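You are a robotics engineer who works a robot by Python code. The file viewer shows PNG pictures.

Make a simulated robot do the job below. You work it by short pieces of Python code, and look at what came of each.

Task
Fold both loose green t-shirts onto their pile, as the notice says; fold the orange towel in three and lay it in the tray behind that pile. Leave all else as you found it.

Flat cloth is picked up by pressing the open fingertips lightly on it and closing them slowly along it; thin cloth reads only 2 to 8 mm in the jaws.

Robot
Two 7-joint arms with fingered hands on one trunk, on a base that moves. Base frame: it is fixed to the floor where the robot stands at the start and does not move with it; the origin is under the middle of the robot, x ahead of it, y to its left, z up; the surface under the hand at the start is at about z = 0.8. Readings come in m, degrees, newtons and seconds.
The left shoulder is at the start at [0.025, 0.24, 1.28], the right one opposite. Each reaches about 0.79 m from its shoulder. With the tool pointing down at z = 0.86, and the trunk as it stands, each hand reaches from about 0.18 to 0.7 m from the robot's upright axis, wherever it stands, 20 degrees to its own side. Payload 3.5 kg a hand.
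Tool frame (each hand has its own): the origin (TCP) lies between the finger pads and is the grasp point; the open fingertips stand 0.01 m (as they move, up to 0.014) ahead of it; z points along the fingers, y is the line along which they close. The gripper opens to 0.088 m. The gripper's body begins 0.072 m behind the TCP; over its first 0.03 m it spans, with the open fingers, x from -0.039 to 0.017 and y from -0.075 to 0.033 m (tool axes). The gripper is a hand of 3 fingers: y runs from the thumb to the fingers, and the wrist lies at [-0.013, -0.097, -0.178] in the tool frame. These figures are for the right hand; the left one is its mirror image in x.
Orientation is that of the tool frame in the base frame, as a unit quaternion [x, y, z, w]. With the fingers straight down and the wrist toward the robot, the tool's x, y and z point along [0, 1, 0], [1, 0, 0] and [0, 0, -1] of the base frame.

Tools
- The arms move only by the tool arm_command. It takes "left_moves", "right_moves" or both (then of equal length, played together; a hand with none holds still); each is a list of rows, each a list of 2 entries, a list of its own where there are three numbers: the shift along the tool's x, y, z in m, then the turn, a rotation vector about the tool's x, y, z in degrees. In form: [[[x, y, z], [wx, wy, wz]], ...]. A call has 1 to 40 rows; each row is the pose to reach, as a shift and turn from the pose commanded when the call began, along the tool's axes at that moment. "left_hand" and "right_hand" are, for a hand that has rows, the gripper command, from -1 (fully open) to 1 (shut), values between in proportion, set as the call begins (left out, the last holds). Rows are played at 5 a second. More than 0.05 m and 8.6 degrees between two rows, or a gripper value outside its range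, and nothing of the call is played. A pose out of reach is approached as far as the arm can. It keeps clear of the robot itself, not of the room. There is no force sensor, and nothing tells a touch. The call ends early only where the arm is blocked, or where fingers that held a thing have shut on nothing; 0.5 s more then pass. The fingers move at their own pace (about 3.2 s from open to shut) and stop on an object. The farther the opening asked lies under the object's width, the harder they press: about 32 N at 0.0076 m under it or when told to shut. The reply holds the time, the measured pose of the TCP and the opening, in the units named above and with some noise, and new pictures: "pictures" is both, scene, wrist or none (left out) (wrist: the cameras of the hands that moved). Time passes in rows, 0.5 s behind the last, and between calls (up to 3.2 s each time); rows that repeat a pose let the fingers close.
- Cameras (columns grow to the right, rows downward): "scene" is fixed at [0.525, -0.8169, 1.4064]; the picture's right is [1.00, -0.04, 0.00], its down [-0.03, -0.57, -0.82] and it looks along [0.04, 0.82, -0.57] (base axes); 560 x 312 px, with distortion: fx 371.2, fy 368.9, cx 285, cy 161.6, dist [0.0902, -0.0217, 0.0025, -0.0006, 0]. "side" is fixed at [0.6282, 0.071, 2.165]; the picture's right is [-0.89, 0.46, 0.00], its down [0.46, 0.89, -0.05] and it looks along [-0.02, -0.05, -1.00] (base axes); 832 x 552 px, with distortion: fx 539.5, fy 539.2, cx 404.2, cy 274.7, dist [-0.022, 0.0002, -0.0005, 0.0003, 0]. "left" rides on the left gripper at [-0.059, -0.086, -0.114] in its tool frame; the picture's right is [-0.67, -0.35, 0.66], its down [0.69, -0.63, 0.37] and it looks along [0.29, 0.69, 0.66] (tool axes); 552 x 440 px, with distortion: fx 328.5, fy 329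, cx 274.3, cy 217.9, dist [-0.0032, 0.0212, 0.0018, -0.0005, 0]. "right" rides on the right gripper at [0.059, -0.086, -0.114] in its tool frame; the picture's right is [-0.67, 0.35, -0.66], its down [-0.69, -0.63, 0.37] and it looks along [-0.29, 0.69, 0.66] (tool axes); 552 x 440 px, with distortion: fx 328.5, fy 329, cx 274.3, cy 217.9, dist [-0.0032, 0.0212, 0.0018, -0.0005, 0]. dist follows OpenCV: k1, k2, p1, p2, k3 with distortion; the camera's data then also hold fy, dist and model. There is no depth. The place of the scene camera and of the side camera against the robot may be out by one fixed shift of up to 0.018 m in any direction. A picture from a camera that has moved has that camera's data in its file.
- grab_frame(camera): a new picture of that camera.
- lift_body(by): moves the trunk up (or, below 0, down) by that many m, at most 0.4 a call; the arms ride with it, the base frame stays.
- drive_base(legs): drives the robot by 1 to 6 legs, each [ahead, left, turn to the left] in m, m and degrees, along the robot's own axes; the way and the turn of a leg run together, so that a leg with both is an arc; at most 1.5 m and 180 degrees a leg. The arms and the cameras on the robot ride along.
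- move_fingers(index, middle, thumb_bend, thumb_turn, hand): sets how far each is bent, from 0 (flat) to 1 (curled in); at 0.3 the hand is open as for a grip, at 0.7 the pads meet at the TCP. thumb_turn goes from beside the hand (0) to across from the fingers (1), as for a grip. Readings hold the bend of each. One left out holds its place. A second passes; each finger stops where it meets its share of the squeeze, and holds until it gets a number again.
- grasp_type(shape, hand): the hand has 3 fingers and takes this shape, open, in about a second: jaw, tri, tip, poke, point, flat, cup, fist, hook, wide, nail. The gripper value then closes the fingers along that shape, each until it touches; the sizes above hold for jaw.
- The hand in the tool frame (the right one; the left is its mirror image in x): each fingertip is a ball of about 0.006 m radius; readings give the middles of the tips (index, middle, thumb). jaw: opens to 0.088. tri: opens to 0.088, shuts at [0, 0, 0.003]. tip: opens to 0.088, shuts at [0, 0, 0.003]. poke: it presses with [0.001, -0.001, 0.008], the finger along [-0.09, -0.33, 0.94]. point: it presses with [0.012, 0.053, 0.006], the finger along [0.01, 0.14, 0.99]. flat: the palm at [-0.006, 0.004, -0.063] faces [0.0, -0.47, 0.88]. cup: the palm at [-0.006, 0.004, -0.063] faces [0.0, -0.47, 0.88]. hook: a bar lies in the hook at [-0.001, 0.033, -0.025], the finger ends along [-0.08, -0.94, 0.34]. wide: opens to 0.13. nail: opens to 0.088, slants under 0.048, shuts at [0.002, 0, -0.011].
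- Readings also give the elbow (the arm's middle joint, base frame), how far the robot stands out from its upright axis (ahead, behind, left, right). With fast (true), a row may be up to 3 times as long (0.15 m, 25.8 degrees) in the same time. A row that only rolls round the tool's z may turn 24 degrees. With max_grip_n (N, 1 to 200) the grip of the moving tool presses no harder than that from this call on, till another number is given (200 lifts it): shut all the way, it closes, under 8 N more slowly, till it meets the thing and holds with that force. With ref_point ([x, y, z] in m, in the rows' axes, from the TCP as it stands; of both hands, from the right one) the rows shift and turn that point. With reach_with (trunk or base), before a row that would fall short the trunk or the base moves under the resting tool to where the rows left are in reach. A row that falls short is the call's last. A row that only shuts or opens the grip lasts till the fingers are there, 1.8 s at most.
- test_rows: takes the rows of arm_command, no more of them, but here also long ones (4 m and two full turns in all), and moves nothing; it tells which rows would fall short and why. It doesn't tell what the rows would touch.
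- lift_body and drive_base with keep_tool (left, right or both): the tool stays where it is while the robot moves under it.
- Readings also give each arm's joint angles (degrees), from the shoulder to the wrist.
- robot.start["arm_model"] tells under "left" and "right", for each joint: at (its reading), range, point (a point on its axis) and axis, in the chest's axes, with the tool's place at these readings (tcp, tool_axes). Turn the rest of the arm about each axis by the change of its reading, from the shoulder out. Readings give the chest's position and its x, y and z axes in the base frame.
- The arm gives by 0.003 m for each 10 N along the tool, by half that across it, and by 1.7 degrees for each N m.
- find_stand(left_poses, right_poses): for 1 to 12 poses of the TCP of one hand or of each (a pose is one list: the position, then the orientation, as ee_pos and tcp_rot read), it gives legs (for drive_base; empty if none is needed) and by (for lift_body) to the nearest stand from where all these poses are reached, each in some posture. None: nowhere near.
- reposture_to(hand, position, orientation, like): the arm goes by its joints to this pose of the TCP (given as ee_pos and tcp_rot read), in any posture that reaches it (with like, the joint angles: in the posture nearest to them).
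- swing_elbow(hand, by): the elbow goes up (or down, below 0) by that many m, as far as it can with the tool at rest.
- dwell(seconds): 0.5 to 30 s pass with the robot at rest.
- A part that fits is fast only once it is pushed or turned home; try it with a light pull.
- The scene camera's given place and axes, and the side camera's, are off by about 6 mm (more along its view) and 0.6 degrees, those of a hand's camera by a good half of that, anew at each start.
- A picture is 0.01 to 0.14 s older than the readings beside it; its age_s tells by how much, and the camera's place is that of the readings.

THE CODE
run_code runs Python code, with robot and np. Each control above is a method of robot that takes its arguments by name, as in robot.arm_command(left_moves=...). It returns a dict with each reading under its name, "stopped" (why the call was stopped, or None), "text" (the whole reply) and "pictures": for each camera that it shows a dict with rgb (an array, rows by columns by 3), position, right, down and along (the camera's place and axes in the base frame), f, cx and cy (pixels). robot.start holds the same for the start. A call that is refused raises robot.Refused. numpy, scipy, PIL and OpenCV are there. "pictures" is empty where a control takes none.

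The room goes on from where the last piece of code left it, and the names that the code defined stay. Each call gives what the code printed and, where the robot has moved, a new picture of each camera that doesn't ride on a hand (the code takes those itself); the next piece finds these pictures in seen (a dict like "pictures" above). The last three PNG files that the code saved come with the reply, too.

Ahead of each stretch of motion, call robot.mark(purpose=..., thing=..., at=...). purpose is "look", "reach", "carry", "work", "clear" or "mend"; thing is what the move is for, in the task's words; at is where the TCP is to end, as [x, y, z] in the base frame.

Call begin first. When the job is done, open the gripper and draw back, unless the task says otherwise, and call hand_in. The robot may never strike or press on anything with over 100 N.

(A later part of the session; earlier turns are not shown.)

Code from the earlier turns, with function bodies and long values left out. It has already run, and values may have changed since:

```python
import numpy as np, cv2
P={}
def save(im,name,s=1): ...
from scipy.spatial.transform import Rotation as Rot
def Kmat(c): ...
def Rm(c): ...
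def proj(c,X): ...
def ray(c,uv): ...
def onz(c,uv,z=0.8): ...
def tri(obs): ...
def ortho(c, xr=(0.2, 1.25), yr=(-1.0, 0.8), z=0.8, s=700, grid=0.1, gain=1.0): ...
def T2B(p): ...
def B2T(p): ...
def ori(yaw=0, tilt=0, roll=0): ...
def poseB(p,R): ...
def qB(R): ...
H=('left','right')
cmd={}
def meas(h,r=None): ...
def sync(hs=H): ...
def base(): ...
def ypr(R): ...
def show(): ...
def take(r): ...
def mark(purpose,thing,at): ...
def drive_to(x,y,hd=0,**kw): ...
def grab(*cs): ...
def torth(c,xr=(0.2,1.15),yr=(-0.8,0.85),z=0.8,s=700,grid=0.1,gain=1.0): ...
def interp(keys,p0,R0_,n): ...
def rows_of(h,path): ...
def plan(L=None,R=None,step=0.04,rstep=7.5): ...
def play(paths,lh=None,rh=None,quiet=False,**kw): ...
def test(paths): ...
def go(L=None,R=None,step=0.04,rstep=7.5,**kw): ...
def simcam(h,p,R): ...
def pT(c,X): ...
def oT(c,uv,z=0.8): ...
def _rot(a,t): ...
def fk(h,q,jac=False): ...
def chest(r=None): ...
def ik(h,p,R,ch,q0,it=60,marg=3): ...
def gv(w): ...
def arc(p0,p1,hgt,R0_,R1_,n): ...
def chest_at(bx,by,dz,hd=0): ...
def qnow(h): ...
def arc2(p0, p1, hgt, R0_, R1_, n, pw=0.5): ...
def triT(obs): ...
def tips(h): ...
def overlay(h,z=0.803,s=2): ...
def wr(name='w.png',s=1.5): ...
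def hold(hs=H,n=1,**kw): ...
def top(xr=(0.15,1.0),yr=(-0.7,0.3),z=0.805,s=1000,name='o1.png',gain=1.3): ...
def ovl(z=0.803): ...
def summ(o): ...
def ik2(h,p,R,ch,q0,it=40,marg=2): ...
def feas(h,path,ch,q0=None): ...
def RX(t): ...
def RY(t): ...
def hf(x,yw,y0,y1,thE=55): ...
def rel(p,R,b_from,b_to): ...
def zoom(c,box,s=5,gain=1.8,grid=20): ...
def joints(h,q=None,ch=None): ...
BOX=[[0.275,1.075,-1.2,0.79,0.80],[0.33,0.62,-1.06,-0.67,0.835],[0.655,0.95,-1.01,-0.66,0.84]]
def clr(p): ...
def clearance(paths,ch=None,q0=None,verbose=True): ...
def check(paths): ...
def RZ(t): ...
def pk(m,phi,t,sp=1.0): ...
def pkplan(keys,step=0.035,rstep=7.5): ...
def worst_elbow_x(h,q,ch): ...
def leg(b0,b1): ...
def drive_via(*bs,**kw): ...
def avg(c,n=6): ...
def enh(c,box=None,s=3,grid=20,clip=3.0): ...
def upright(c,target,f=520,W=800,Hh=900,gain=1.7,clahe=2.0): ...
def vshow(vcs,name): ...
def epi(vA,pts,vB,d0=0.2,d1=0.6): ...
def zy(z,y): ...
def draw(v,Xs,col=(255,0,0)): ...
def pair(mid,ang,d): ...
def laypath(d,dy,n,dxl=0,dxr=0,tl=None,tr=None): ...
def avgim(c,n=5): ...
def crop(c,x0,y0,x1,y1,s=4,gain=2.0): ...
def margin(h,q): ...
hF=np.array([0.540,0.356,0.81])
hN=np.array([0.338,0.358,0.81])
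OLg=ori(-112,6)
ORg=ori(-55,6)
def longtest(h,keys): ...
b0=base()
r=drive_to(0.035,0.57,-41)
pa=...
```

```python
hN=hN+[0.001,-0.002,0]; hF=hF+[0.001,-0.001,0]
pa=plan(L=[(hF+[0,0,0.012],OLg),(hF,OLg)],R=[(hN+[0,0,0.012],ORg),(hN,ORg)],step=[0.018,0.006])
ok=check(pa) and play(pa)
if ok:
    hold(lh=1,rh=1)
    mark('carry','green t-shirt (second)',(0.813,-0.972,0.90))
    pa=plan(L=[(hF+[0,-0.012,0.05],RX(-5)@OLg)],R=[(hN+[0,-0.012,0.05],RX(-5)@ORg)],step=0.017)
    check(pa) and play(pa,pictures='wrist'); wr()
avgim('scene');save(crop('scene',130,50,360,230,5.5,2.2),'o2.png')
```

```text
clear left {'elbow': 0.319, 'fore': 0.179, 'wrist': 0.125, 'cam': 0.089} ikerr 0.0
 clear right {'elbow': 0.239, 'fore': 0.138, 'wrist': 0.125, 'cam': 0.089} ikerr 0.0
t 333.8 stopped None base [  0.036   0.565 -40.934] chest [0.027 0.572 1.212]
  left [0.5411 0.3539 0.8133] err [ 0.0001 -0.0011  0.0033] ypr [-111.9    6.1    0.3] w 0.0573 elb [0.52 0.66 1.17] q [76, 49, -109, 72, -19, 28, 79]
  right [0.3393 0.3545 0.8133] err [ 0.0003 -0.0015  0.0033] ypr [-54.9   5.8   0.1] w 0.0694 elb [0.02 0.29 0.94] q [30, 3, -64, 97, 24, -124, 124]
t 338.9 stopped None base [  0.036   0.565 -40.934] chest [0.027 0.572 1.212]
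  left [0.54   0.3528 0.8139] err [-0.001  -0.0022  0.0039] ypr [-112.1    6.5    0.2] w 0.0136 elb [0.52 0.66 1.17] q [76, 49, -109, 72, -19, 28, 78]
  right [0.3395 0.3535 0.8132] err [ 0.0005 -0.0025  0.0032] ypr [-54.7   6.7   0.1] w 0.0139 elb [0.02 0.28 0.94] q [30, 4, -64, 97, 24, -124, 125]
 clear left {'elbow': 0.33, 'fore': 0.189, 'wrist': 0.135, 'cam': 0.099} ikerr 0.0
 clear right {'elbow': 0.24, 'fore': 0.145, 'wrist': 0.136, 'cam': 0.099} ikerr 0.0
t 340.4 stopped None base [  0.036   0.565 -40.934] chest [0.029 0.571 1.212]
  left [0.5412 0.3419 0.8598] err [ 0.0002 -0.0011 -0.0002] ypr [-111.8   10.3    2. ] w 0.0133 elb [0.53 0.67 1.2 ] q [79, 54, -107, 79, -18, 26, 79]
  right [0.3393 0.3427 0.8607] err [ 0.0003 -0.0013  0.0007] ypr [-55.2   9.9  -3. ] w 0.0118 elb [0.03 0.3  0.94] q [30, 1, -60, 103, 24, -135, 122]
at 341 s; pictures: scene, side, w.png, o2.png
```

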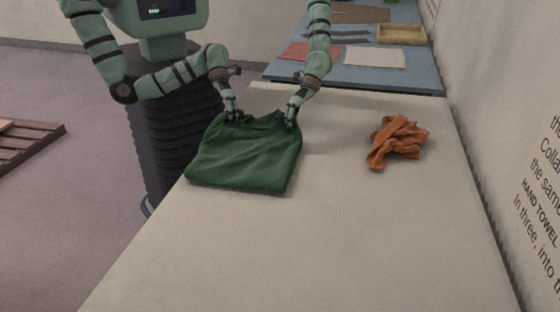

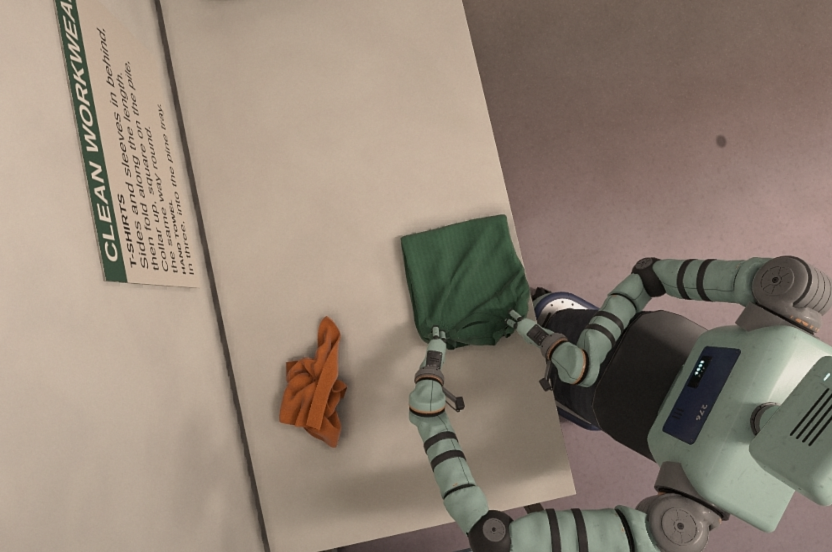

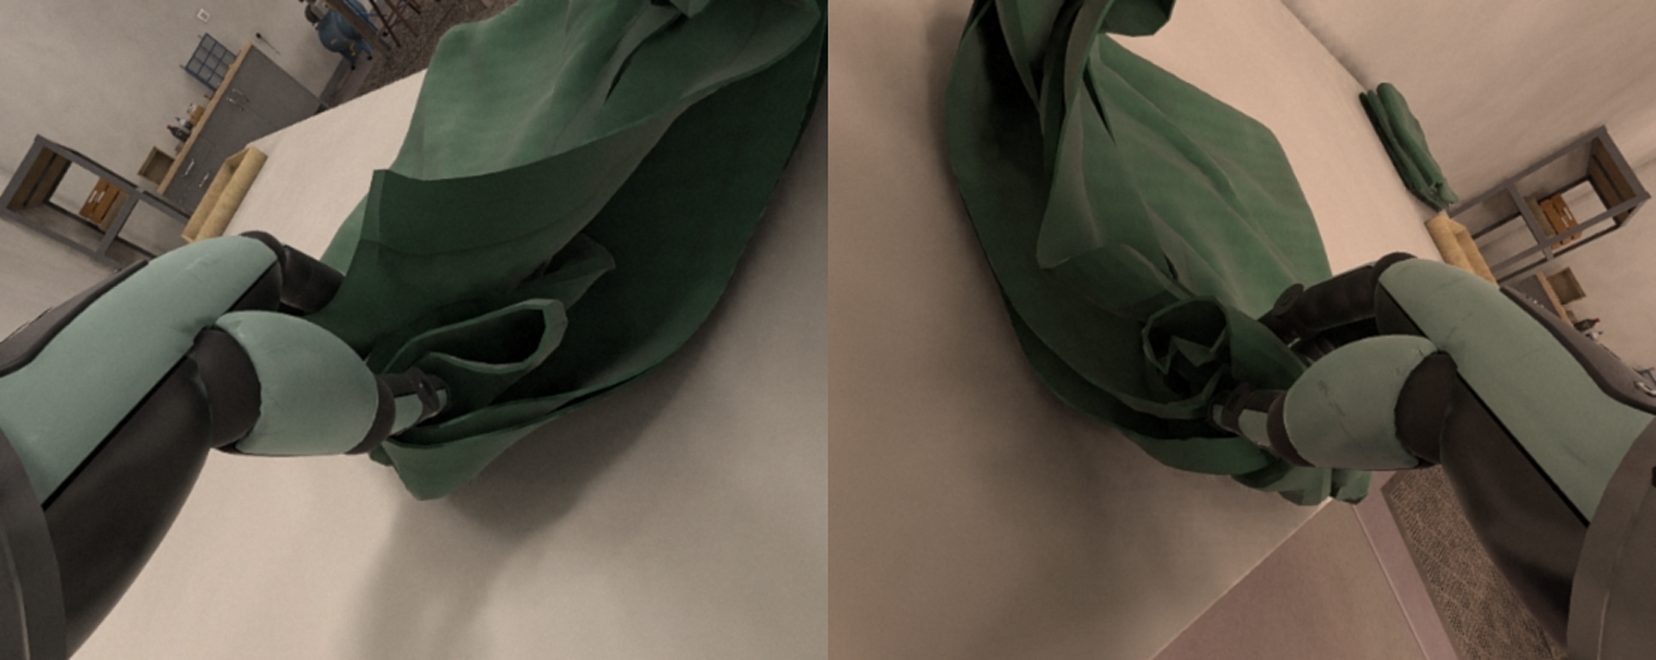

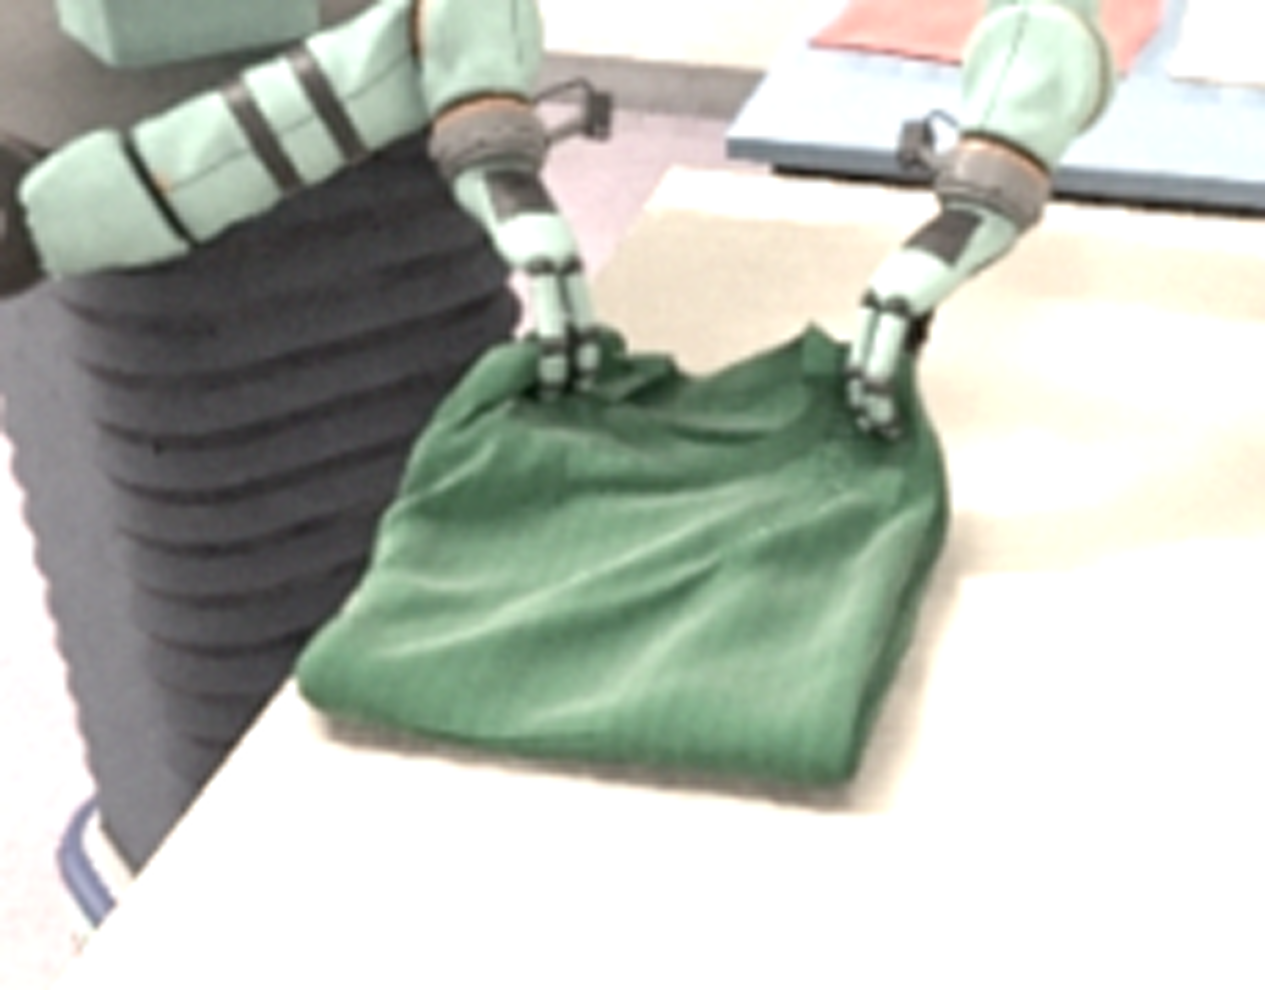

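```python
avgim('left',4);avgim('right',4)
save(np.hstack([crop('left',200,140,480,380,3,2.6),crop('right',72,140,352,380,3,3.0)]),'o1.png')
print(oT(P['left'],(285,331),0.80),oT(P['left'],(285,331),0.83),oT(P['left'],(285,331),0.85))
```

```text
[0.5798 0.2946 0.8   ] [0.5685 0.3275 0.83  ] [0.561  0.3494 0.85  ]
at 341 s; pictures: o1.png
```

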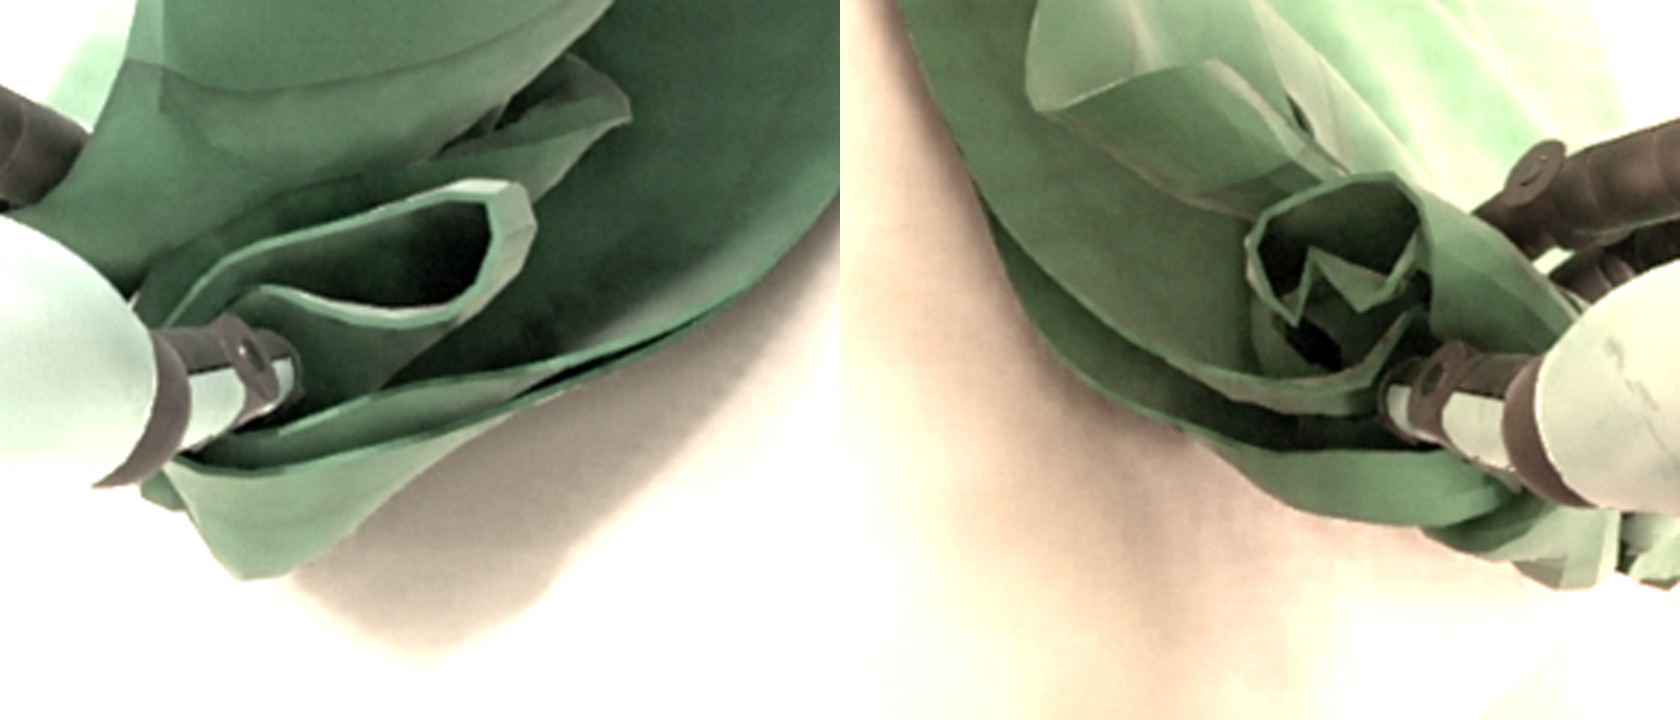

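```python
OLg=RZ(180)@ori(-112,6); ORg=RZ(180)@ori(-55,6); dH=RZ(180)@((hN-hF)/2); print(dH)
print(pk((0.44,0.343,0.86),-180,5)[0][0],cmd['left'][0],np.degrees(Rot.from_matrix(pk((0.44,0.343,0.86),-180,5)[0][1].T@cmd['left'][1]).magnitude()))
print('pallet',oT(P['scene'],(64,131),0.0),oT(P['scene'],(2,178),0.0))
pa=pkplan([((0.437,0.275,0.98),-177,13),((0.43,0.215,1.10),-166,22),((0.42,0.225,1.18),-147,27),((0.413,0.237,1.245),-131,30)])
ok=check(pa) and play(pa,pictures='wrist'); wr()
avgim('scene');save(crop('scene',100,0,400,230,4.3,2.2),'o2.png')
```

```text
[ 0.101  -0.0005  0.    ]
[0.541  0.3425 0.86  ] [0.541 0.343 0.86 ] 4.679103397965381e-15
pallet [-1.3976  1.3827  0.    ] [-1.3532  0.8047  0.    ]
 clear left {'elbow': 0.362, 'fore': 0.235, 'wrist': 0.186, 'cam': 0.149} ikerr 0.0
 clear right {'elbow': 0.231, 'fore': 0.183, 'wrist': 0.188, 'cam': 0.15} ikerr 0.0
t 345.1 stopped None base [  0.036   0.565 -40.934] chest [0.028 0.57  1.211]
  left [0.4787 0.3105 1.2447] err [-0.0009 -0.0024 -0.0003] ypr [-60.4  33.3  10.8] w 0.013 elb [0.43 0.73 1.45] q [145, 66, -123, 128, 52, -53, 113]
  right [0.3458 0.1603 1.2449] err [-0.0005 -0.0008 -0.0001] ypr [ -9.8  29.8 -16.7] w 0.0084 elb [0.05 0.11 1.11] q [62, 30, -10, 124, 74, -117, 51]
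at 346 s; pictures: scene, side, w.png, o2.png
```

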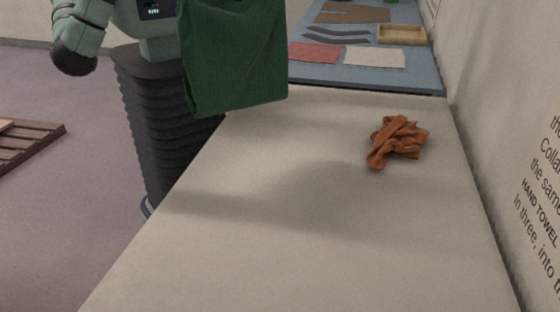

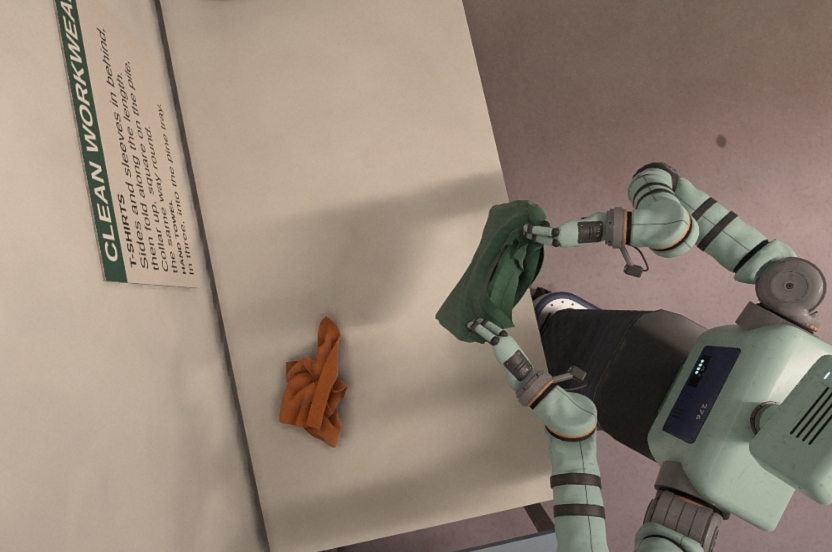

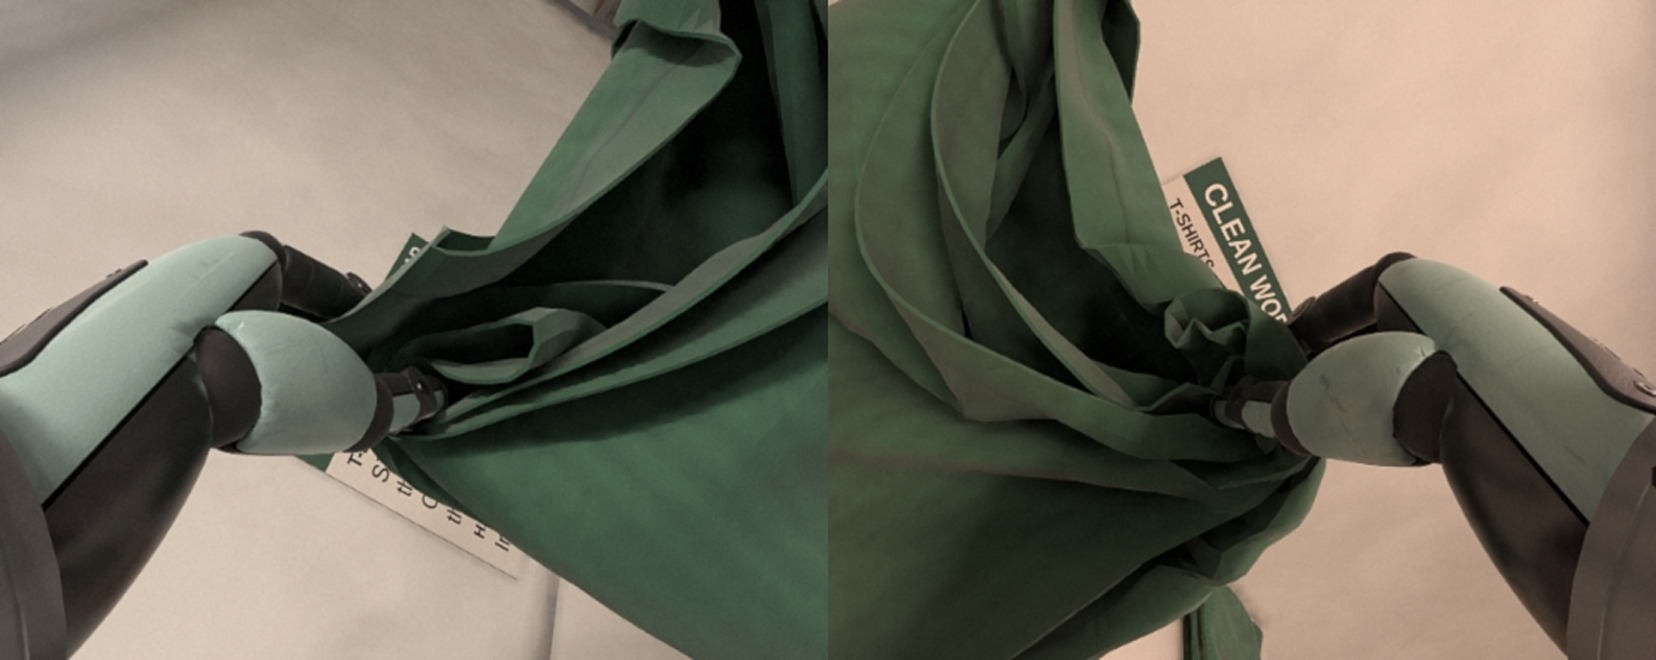

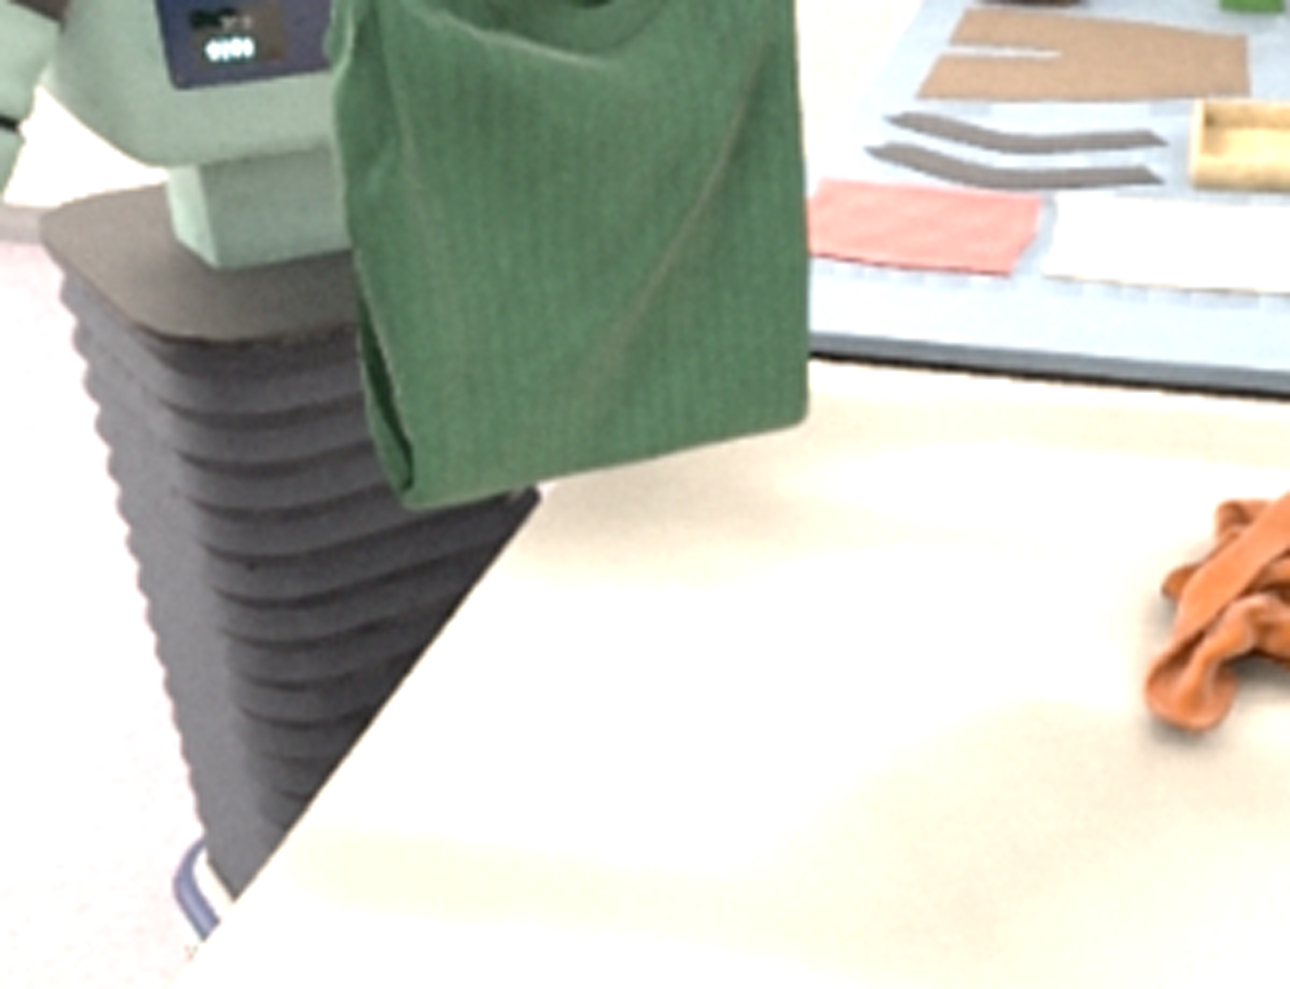

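```python
grab('side')
mid=(meas('left')[0]+meas('right')[0])/2
for a,b in[((287,98),(436,318)),((195,117),(492,207))]:
    X,res=triT([(P['scene'],a),(P['side'],b)]); print(X,np.round(res,1),'rel',(RZ(131)@(X-mid)).round(3))
r=drive_via((-0.10,-0.45,7),(-0.05,-1.455,55),(0.10,-1.455,88),(0.51,-1.445,85)); print(r['stopped']); show()
grab('left','right'); wr()
```

```text
[0.5226 0.2784 0.9666] [[ 1.3  0.1]
 [ 1.5 -0.7]] rel [-0.105  0.055 -0.278]
[0.3505 0.0652 0.9957] [[ 2.6  0.4]
 [ 2.3 -1.6]] rel [ 0.169  0.065 -0.249]
None
t 361.0 stopped None base [ 0.457 -1.495 82.266] chest [ 0.455 -1.499  1.211]
  left [ 0.423  -0.9798  1.2443] err [0. 0. 0.] ypr [63.  33.3 10.9] w 0.0102 elb [ 0.1  -1.25  1.45] q [145, 66, -123, 128, 52, -54, 113]
  right [ 0.6218 -1.0082  1.2451] err [0. 0. 0.] ypr [113.5  30.  -16.6] w 0.0059 elb [ 0.82 -1.22  1.11] q [62, 30, -10, 125, 74, -117, 51]
at 362 s; pictures: scene, side, w.png
```

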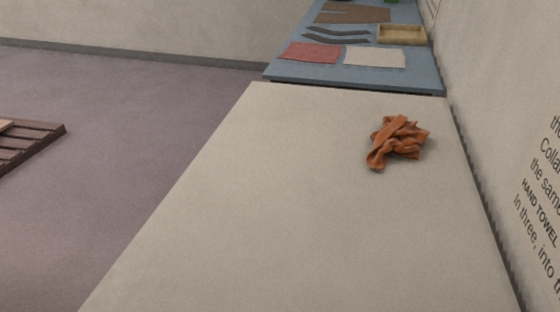

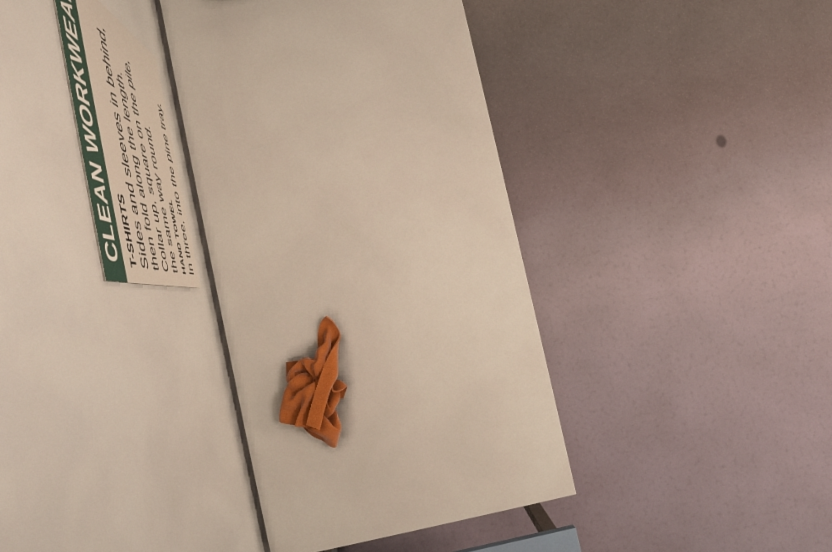

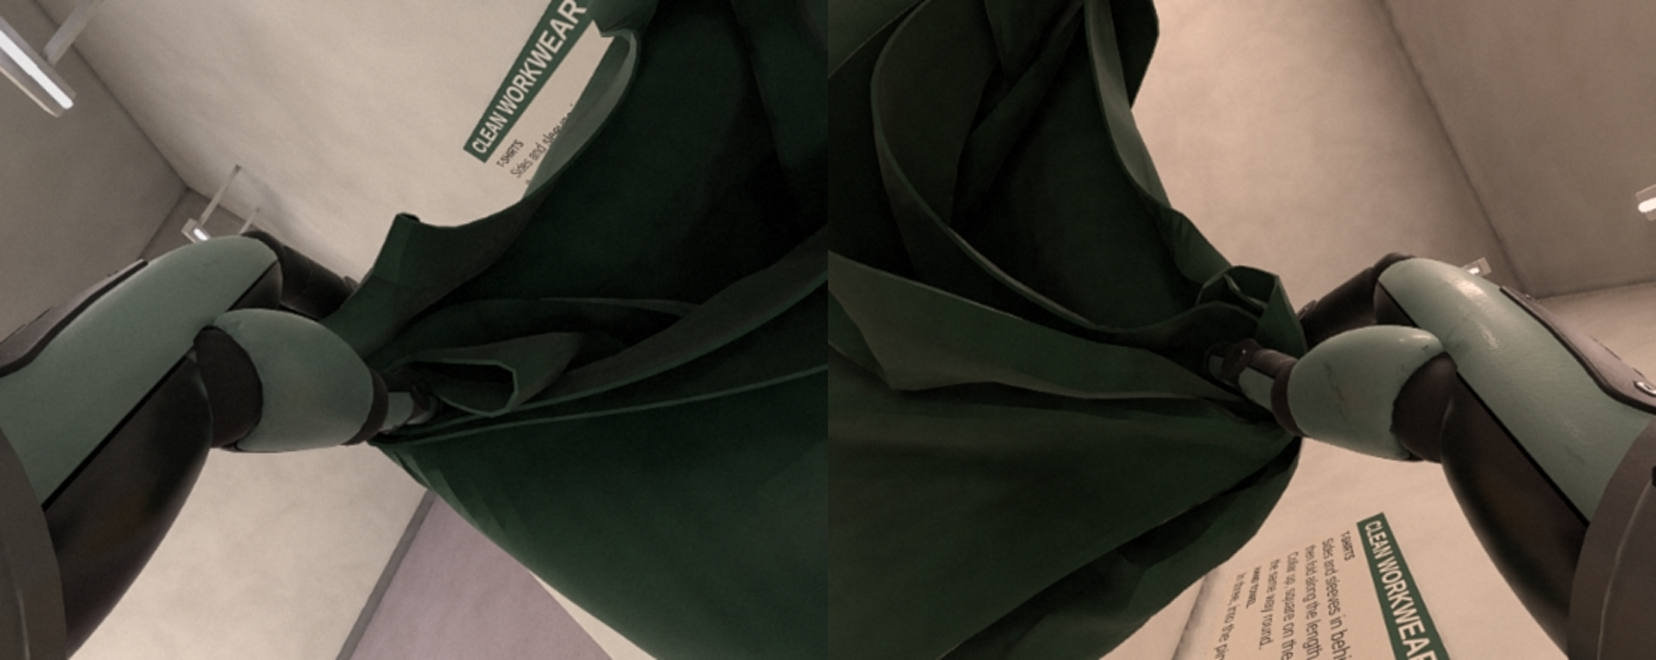

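```python
for z in(0.93,0.945,0.96,0.975):
    A=oT(P['scene'],(287.2,97.7),z);B=oT(P['scene'],(195.3,117.4),z)
    print(z,(RZ(131)@(A-mid)).round(3),(RZ(131)@(B-mid)).round(3),np.linalg.norm(A-B).round(3))
print(BOX)
r=drive_to(0.512,-1.445,85); print(r['stopped']); show()
```

```text
0.93 [-0.151 -0.012 -0.315] [ 0.126 -0.058 -0.315] 0.281
0.945 [-0.132  0.014 -0.3  ] [ 0.137 -0.031 -0.3  ] 0.273
0.96 [-0.112  0.04  -0.285] [ 0.148 -0.003 -0.285] 0.264
0.975 [-0.093  0.066 -0.27 ] [ 0.159  0.024 -0.27 ] 0.255
[[0.275, 1.075, -1.2, 0.79, 0.8], [0.33, 0.62, -1.065, -0.668, 0.835], [0.655, 0.97, -1.03, -0.65, 0.875]]
None
t 363.8 stopped None base [ 0.505 -1.442 85.066] chest [ 0.51  -1.445  1.211]
  left [ 0.455  -0.9285  1.2434] err [0. 0. 0.] ypr [65.5 33.2 10.9] w 0.0102 elb [ 0.14 -1.21  1.45] q [145, 66, -123, 128, 52, -54, 113]
  right [ 0.655  -0.9479  1.2438] err [0. 0. 0.] ypr [116.2  30.  -16.5] w 0.0059 elb [ 0.86 -1.16  1.11] q [62, 30, -10, 125, 74, -117, 51]
at 364 s; pictures: scene, side
```

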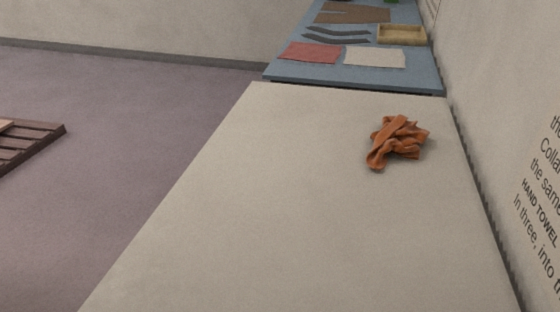

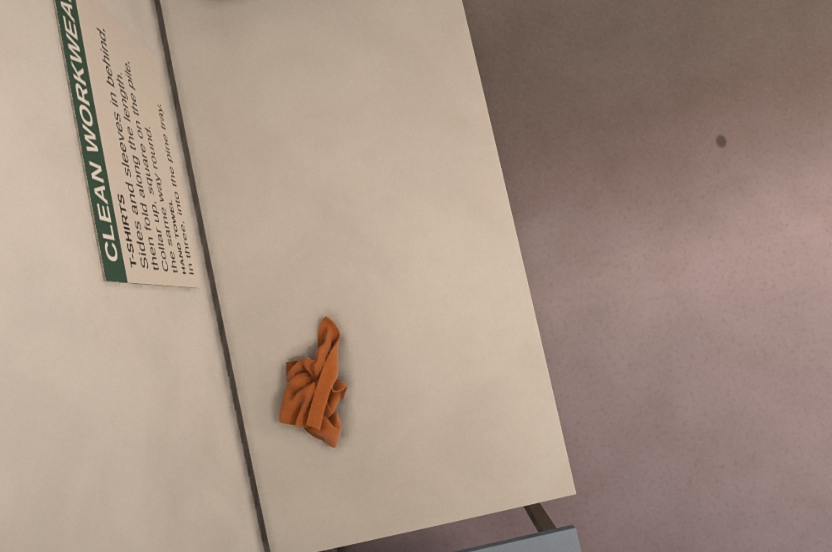

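```python
BOX[2][4]=0.88
K1=[((0.70,-0.80,1.235),-1,32),((0.797,-0.706,1.205),2.5,40)]
K2=[((0.797,-0.706,1.157),2.5,40),((0.80,-0.757,1.112),2.5,35),((0.803,-0.827,1.058),2.5,27),((0.807,-0.897,0.986),2.5,18),((0.811,-0.948,0.928),2.5,14),((0.813,-0.970,0.90),2.5,14)]
pa=pkplan(K1+K2); print(len(pa['left']),check(pa))
print({h:round(max(el[0] for e,q,el in feas(h,pa[h],chest(),q0=qnow(h))),3) for h in H})
```

```text
clear left {'elbow': 0.248, 'fore': 0.161, 'wrist': 0.127, 'cam': 0.096} ikerr 0.0055
 clear right {'elbow': 0.081, 'fore': 0.047, 'wrist': 0.027, 'cam': 0.092} ikerr 0.0
left hand would fall short: row 11, 12, 13 (row 11: the arm is stretched; short by 0.009 m and 1.0 degrees; another posture of the arm reaches the last pose; with reach_with the robot looks for a place from which the rows are in reach)
left 
26 False
{'left': np.float64(0.482), 'right': np.float64(0.974)}
at 366 s; pictures: scene, side
```

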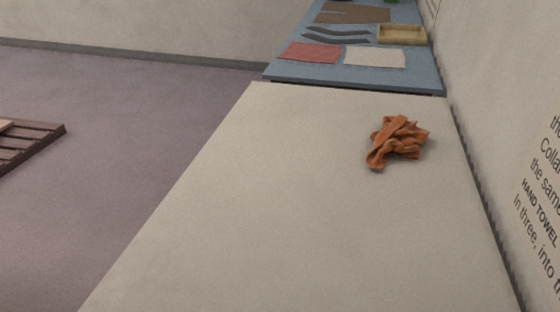

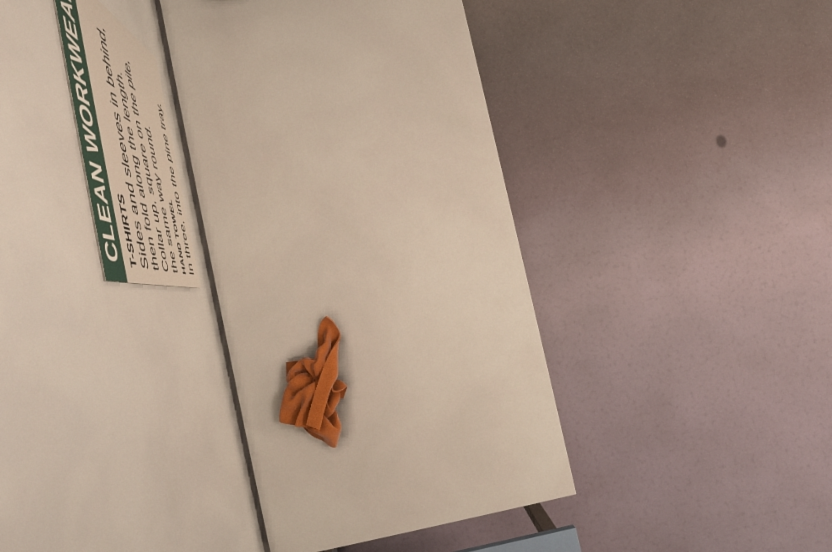

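```python
for t,yy in[(47,-0.706),(50,-0.706),(47,-0.71)]:
    K1=[((0.70,-0.80,1.235),-1,36),((0.797,yy,1.205),2.5,t)]
    K2=[((0.797,yy,1.157),2.5,t-2),((0.80,-0.757,1.112),2.5,37),((0.803,-0.827,1.058),2.5,27),((0.807,-0.897,0.986),2.5,18),((0.811,-0.948,0.928),2.5,14),((0.813,-0.970,0.90),2.5,14)]
    pa=pkplan(K1+K2); print(t,yy,len(pa['left']),check(pa))
```

```text
clear left {'elbow': 0.222, 'fore': 0.157, 'wrist': 0.127, 'cam': 0.096} ikerr 0.0014
 clear right {'elbow': 0.076, 'fore': 0.046, 'wrist': 0.027, 'cam': 0.092} ikerr 0.0
left hand would fall short: row 13 (row 13: the arm is stretched; short by 0.013 m and 1.0 degrees; another posture of the arm reaches the last pose; with reach_with the robot looks for a place from which the rows are in reach)
left 
47 -0.706 26 False
 clear left {'elbow': 0.217, 'fore': 0.156, 'wrist': 0.127, 'cam': 0.096} ikerr 0.0005
 clear right {'elbow': 0.074, 'fore': 0.046, 'wrist': 0.027, 'cam': 0.092} ikerr 0.0
left hand would fall short: row 12 (row 12: the arm would meet the robot's body; short by 0.012 m and 1.0 degrees; another posture of the arm reaches the last pose; with reach_with the robot looks for a place from which the rows are in reach)
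left 
50 -0.706 26 False
 clear left {'elbow': 0.227, 'fore': 0.158, 'wrist': 0.127, 'cam': 0.096} ikerr 0.0
 clear right {'elbow': 0.077, 'fore': 0.046, 'wrist': 0.027, 'cam': 0.092} ikerr 0.0
47 -0.71 25 True
at 366 s; pictures: scene, side
```

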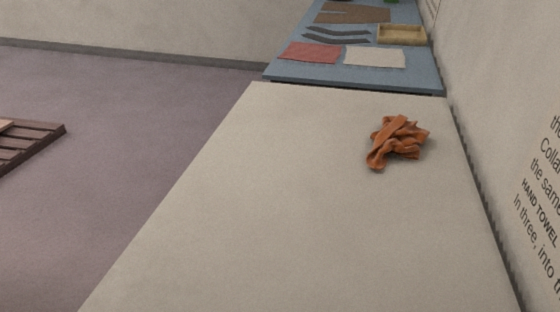

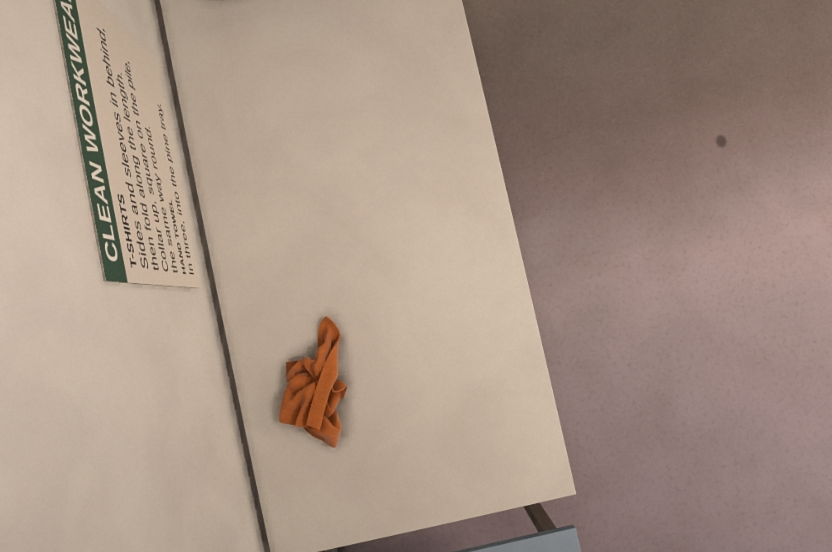

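```python
pa=pkplan(K1+K2[:-1],step=[0.04,0.035,0.025,0.03,0.03,0.03,0.025])
ok=check(pa) and play(pa,pictures='wrist'); wr()
```

```text
clear left {'elbow': 0.237, 'fore': 0.173, 'wrist': 0.144, 'cam': 0.108} ikerr 0.0
 clear right {'elbow': 0.075, 'fore': 0.046, 'wrist': 0.029, 'cam': 0.106} ikerr 0.0
t 373.6 stopped None base [ 0.505 -1.443 85.166] chest [ 0.51  -1.449  1.212]
  left [ 0.7076 -0.9532  0.9287] err [-0.0025 -0.0013  0.0007] ypr [71.1 19.   5.1] w 0.0102 elb [ 0.38 -1.1   1.14] q [83, 5, -87, 78, 45, -88, 117]
  right [ 0.9104 -0.945   0.9297] err [-0.0015 -0.0009  0.0017] ypr [126.9  17.3  -8.1] w 0.0059 elb [ 0.93 -1.33  0.98] q [20, 34, 14, 92, 90, -83, -26]
at 374 s; pictures: scene, side, w.png
```

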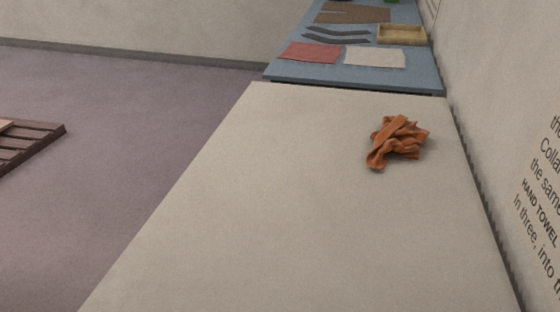

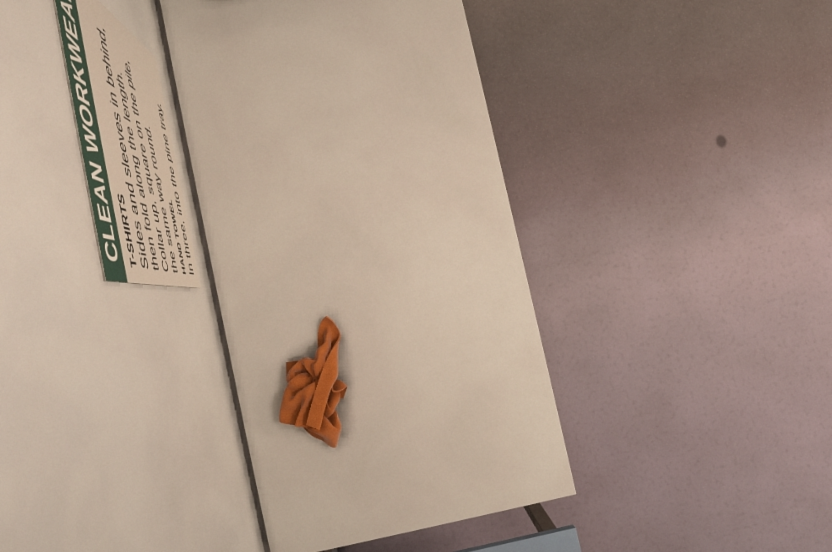

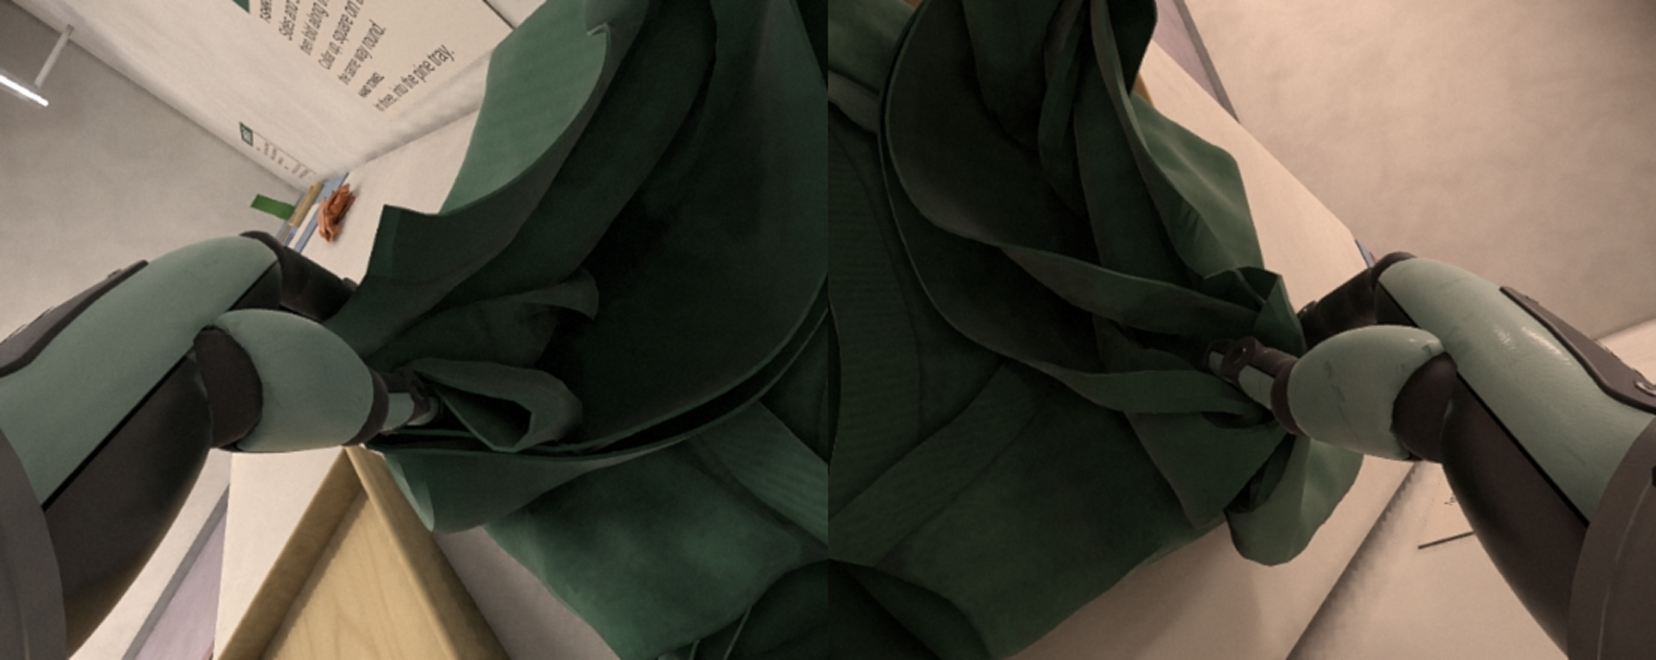

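```python
for z in(0.845,0.86):
    print(z,'L',[oT(P['left'],(u/1.5,v/1.5),z).round(3) for u,v in[(490,522),(560,585),(620,658),(700,635),(828,560)]])
    print(z,'R',[oT(P['right'],((u-828)/1.5,v/1.5),z).round(3) for u,v in[(1225,522),(1150,560),(1000,657),(835,565)]])
print('tray corner',oT(P['left'],(352/1.5,447/1.5),0.83))
for z in(0.87,0.89): print('top layer L',oT(P['left'],(432/1.5,530/1.5),z).round(3),'R',oT(P['right'],((1275-828)/1.5,562/1.5),z).round(3),oT(P['right'],((1360-828)/1.5,480/1.5),z).round(3))
for z in(0.89,0.91): print('fold corners', oT(P['right'],((1235-828)/1.5,155/1.5),z).round(3),oT(P['left'],(500/1.5,45/1.5),z).round(3))
save(np.hstack([crop('left',150,0,552,440,2,2.6),crop('right',0,0,402,440,2,3.0)]),'o1.png')
```

```text
0.845 L [array([ 0.67 , -0.905,  0.845]), array([ 0.676, -0.954,  0.845]), array([ 0.676, -0.985,  0.845]), array([ 0.699, -1.   ,  0.845]), array([ 0.735, -1.014,  0.845])]
0.845 R [array([ 0.952, -0.83 ,  0.845]), array([ 0.949, -0.897,  0.845]), array([ 0.95 , -0.972,  0.845]), array([ 0.91 , -1.008,  0.845])]
0.86 L [array([ 0.676, -0.922,  0.86 ]), array([ 0.682, -0.966,  0.86 ]), array([ 0.682, -0.995,  0.86 ]), array([ 0.702, -1.008,  0.86 ]), array([ 0.735, -1.021,  0.86 ])]
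0.86 R [array([ 0.95 , -0.854,  0.86 ]), array([ 0.947, -0.915,  0.86 ]), array([ 0.948, -0.982,  0.86 ]), array([ 0.911, -1.015,  0.86 ])]
tray corner [ 0.6046 -0.6876  0.83  ]
top layer L [ 0.656 -0.905  0.87 ] R [ 0.978 -0.838  0.87 ] [ 0.978 -0.645  0.87 ]
top layer L [ 0.667 -0.932  0.89 ] R [ 0.97  -0.874  0.89 ] [ 0.97 -0.71  0.89]
fold corners [ 0.652 -0.656  0.89 ] [ 0.998 -0.612  0.89 ]
fold corners [ 0.7   -0.731  0.91 ] [ 0.95  -0.696  0.91 ]
at 374 s; pictures: o1.png
```

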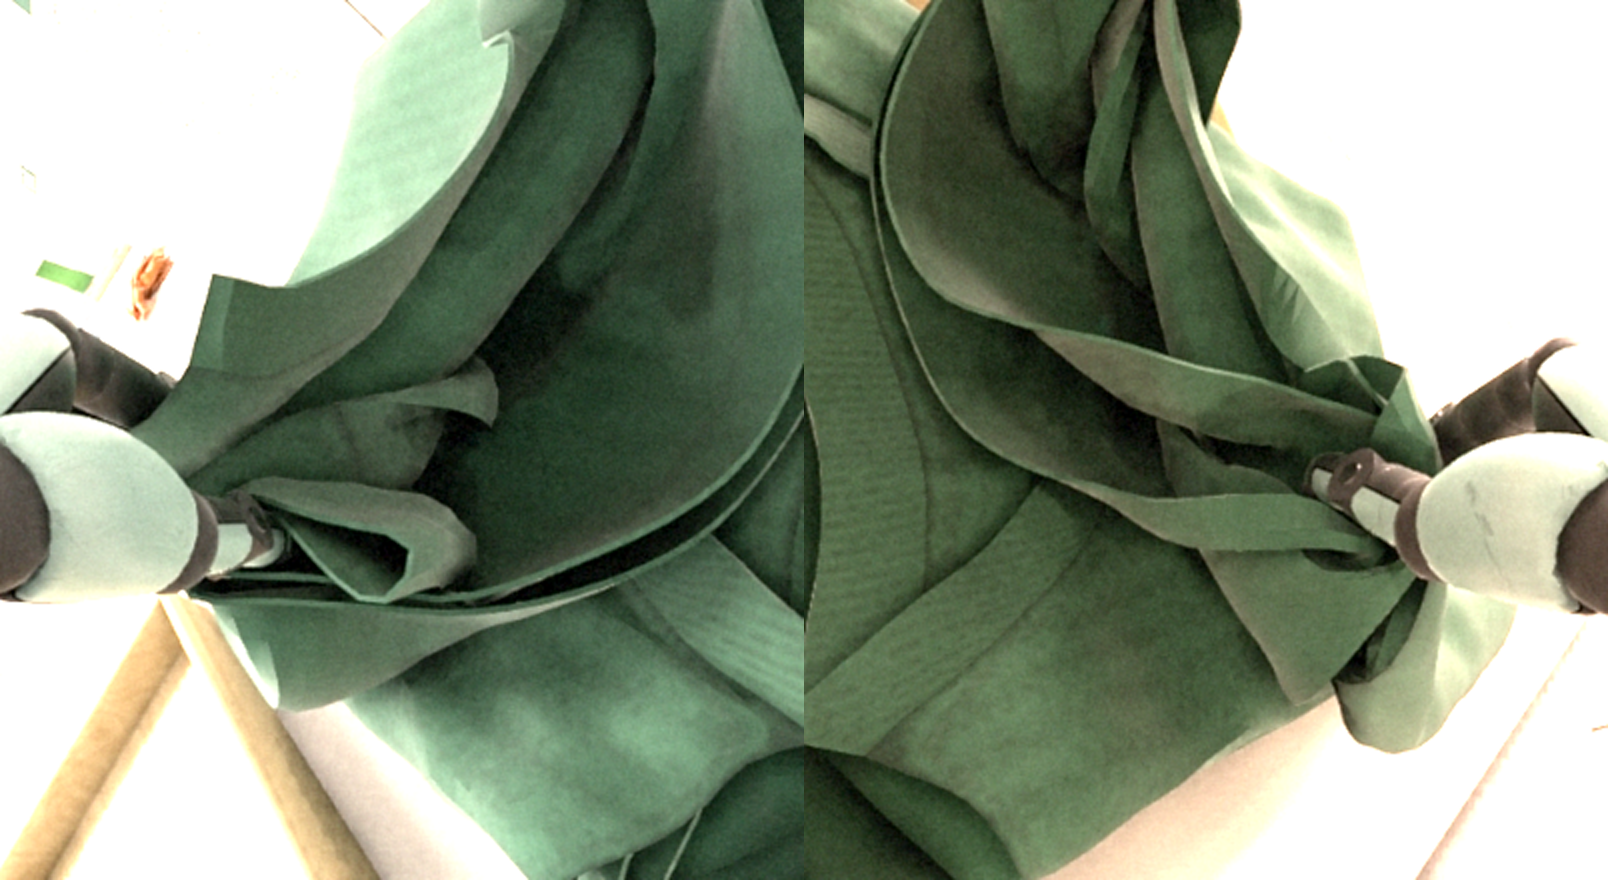

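```python
pa=pkplan([((0.809,-0.975,0.892),2.5,14)],step=0.018)
ok=check(pa) and play(pa)
if ok:
    mark('clear','green t-shirt (second)',(0.84,-1.03,1.02))
    hold(lh=gv(0.066),rh=gv(0.066),quiet=True)
    (l1,Rl1),(r1,Rr1)=pk((0.809,-1.008,0.905),2.5,12); (l2,Rl2),(r2,Rr2)=pk((0.80,-1.025,0.96),2.5,6)
    pa=plan(L=[(l1,Rl1),(l2,Rl2),((0.66,-1.0,1.04),ori(55,-8))],R=[(r1,Rr1),(r2,Rr2),((0.86,-1.0,1.04),ori(115,-8))],step=[0.015,0.03,0.04])
    check(pa) and play(pa,pictures='wrist'); wr()
```

```text
clear left {'elbow': 0.233, 'fore': 0.156, 'wrist': 0.123, 'cam': 0.093} ikerr 0.0
 clear right {'elbow': 0.104, 'fore': 0.054, 'wrist': 0.03, 'cam': 0.089} ikerr 0.0
t 374.7 stopped None base [ 0.505 -1.442 85.166] chest [ 0.51  -1.449  1.211]
  left [ 0.7055 -0.9805  0.8929] err [-0.0026 -0.0016  0.0009] ypr [71.1 19.   5.1] w 0.0102 elb [ 0.38 -1.11  1.12] q [80, 3, -90, 79, 42, -91, 122]
  right [ 0.9087 -0.9723  0.8938] err [-0.0012 -0.0012  0.0018] ypr [126.9  17.4  -8.1] w 0.0059 elb [ 0.92 -1.37  0.96] q [14, 32, 15, 94, 90, -80, -31]
 clear left {'elbow': 0.233, 'fore': 0.165, 'wrist': 0.133, 'cam': 0.105} ikerr 0.0
 clear right {'elbow': 0.023, 'fore': 0.046, 'wrist': 0.031, 'cam': 0.101} ikerr 0.0
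t 379.4 stopped None base [ 0.505 -1.443 85.166] chest [ 0.509 -1.448  1.211]
  left [ 0.657  -1.0017  1.0404] err [-0.003  -0.0017  0.0004] ypr [55.1 -7.8 -0.2] w 0.0667 elb [ 0.32 -1.07  1.2 ] q [88, 20, -66, 92, 90, -97, 88]
  right [ 0.8576 -1.      1.0409] err [-0.0024 -0.      0.0009] ypr [115.2  -8.   -0.2] w 0.0651 elb [ 1.   -1.3   1.11] q [36, 61, -10, 109, 105, -108, 40]
at 379 s; pictures: scene, side, w.png
```

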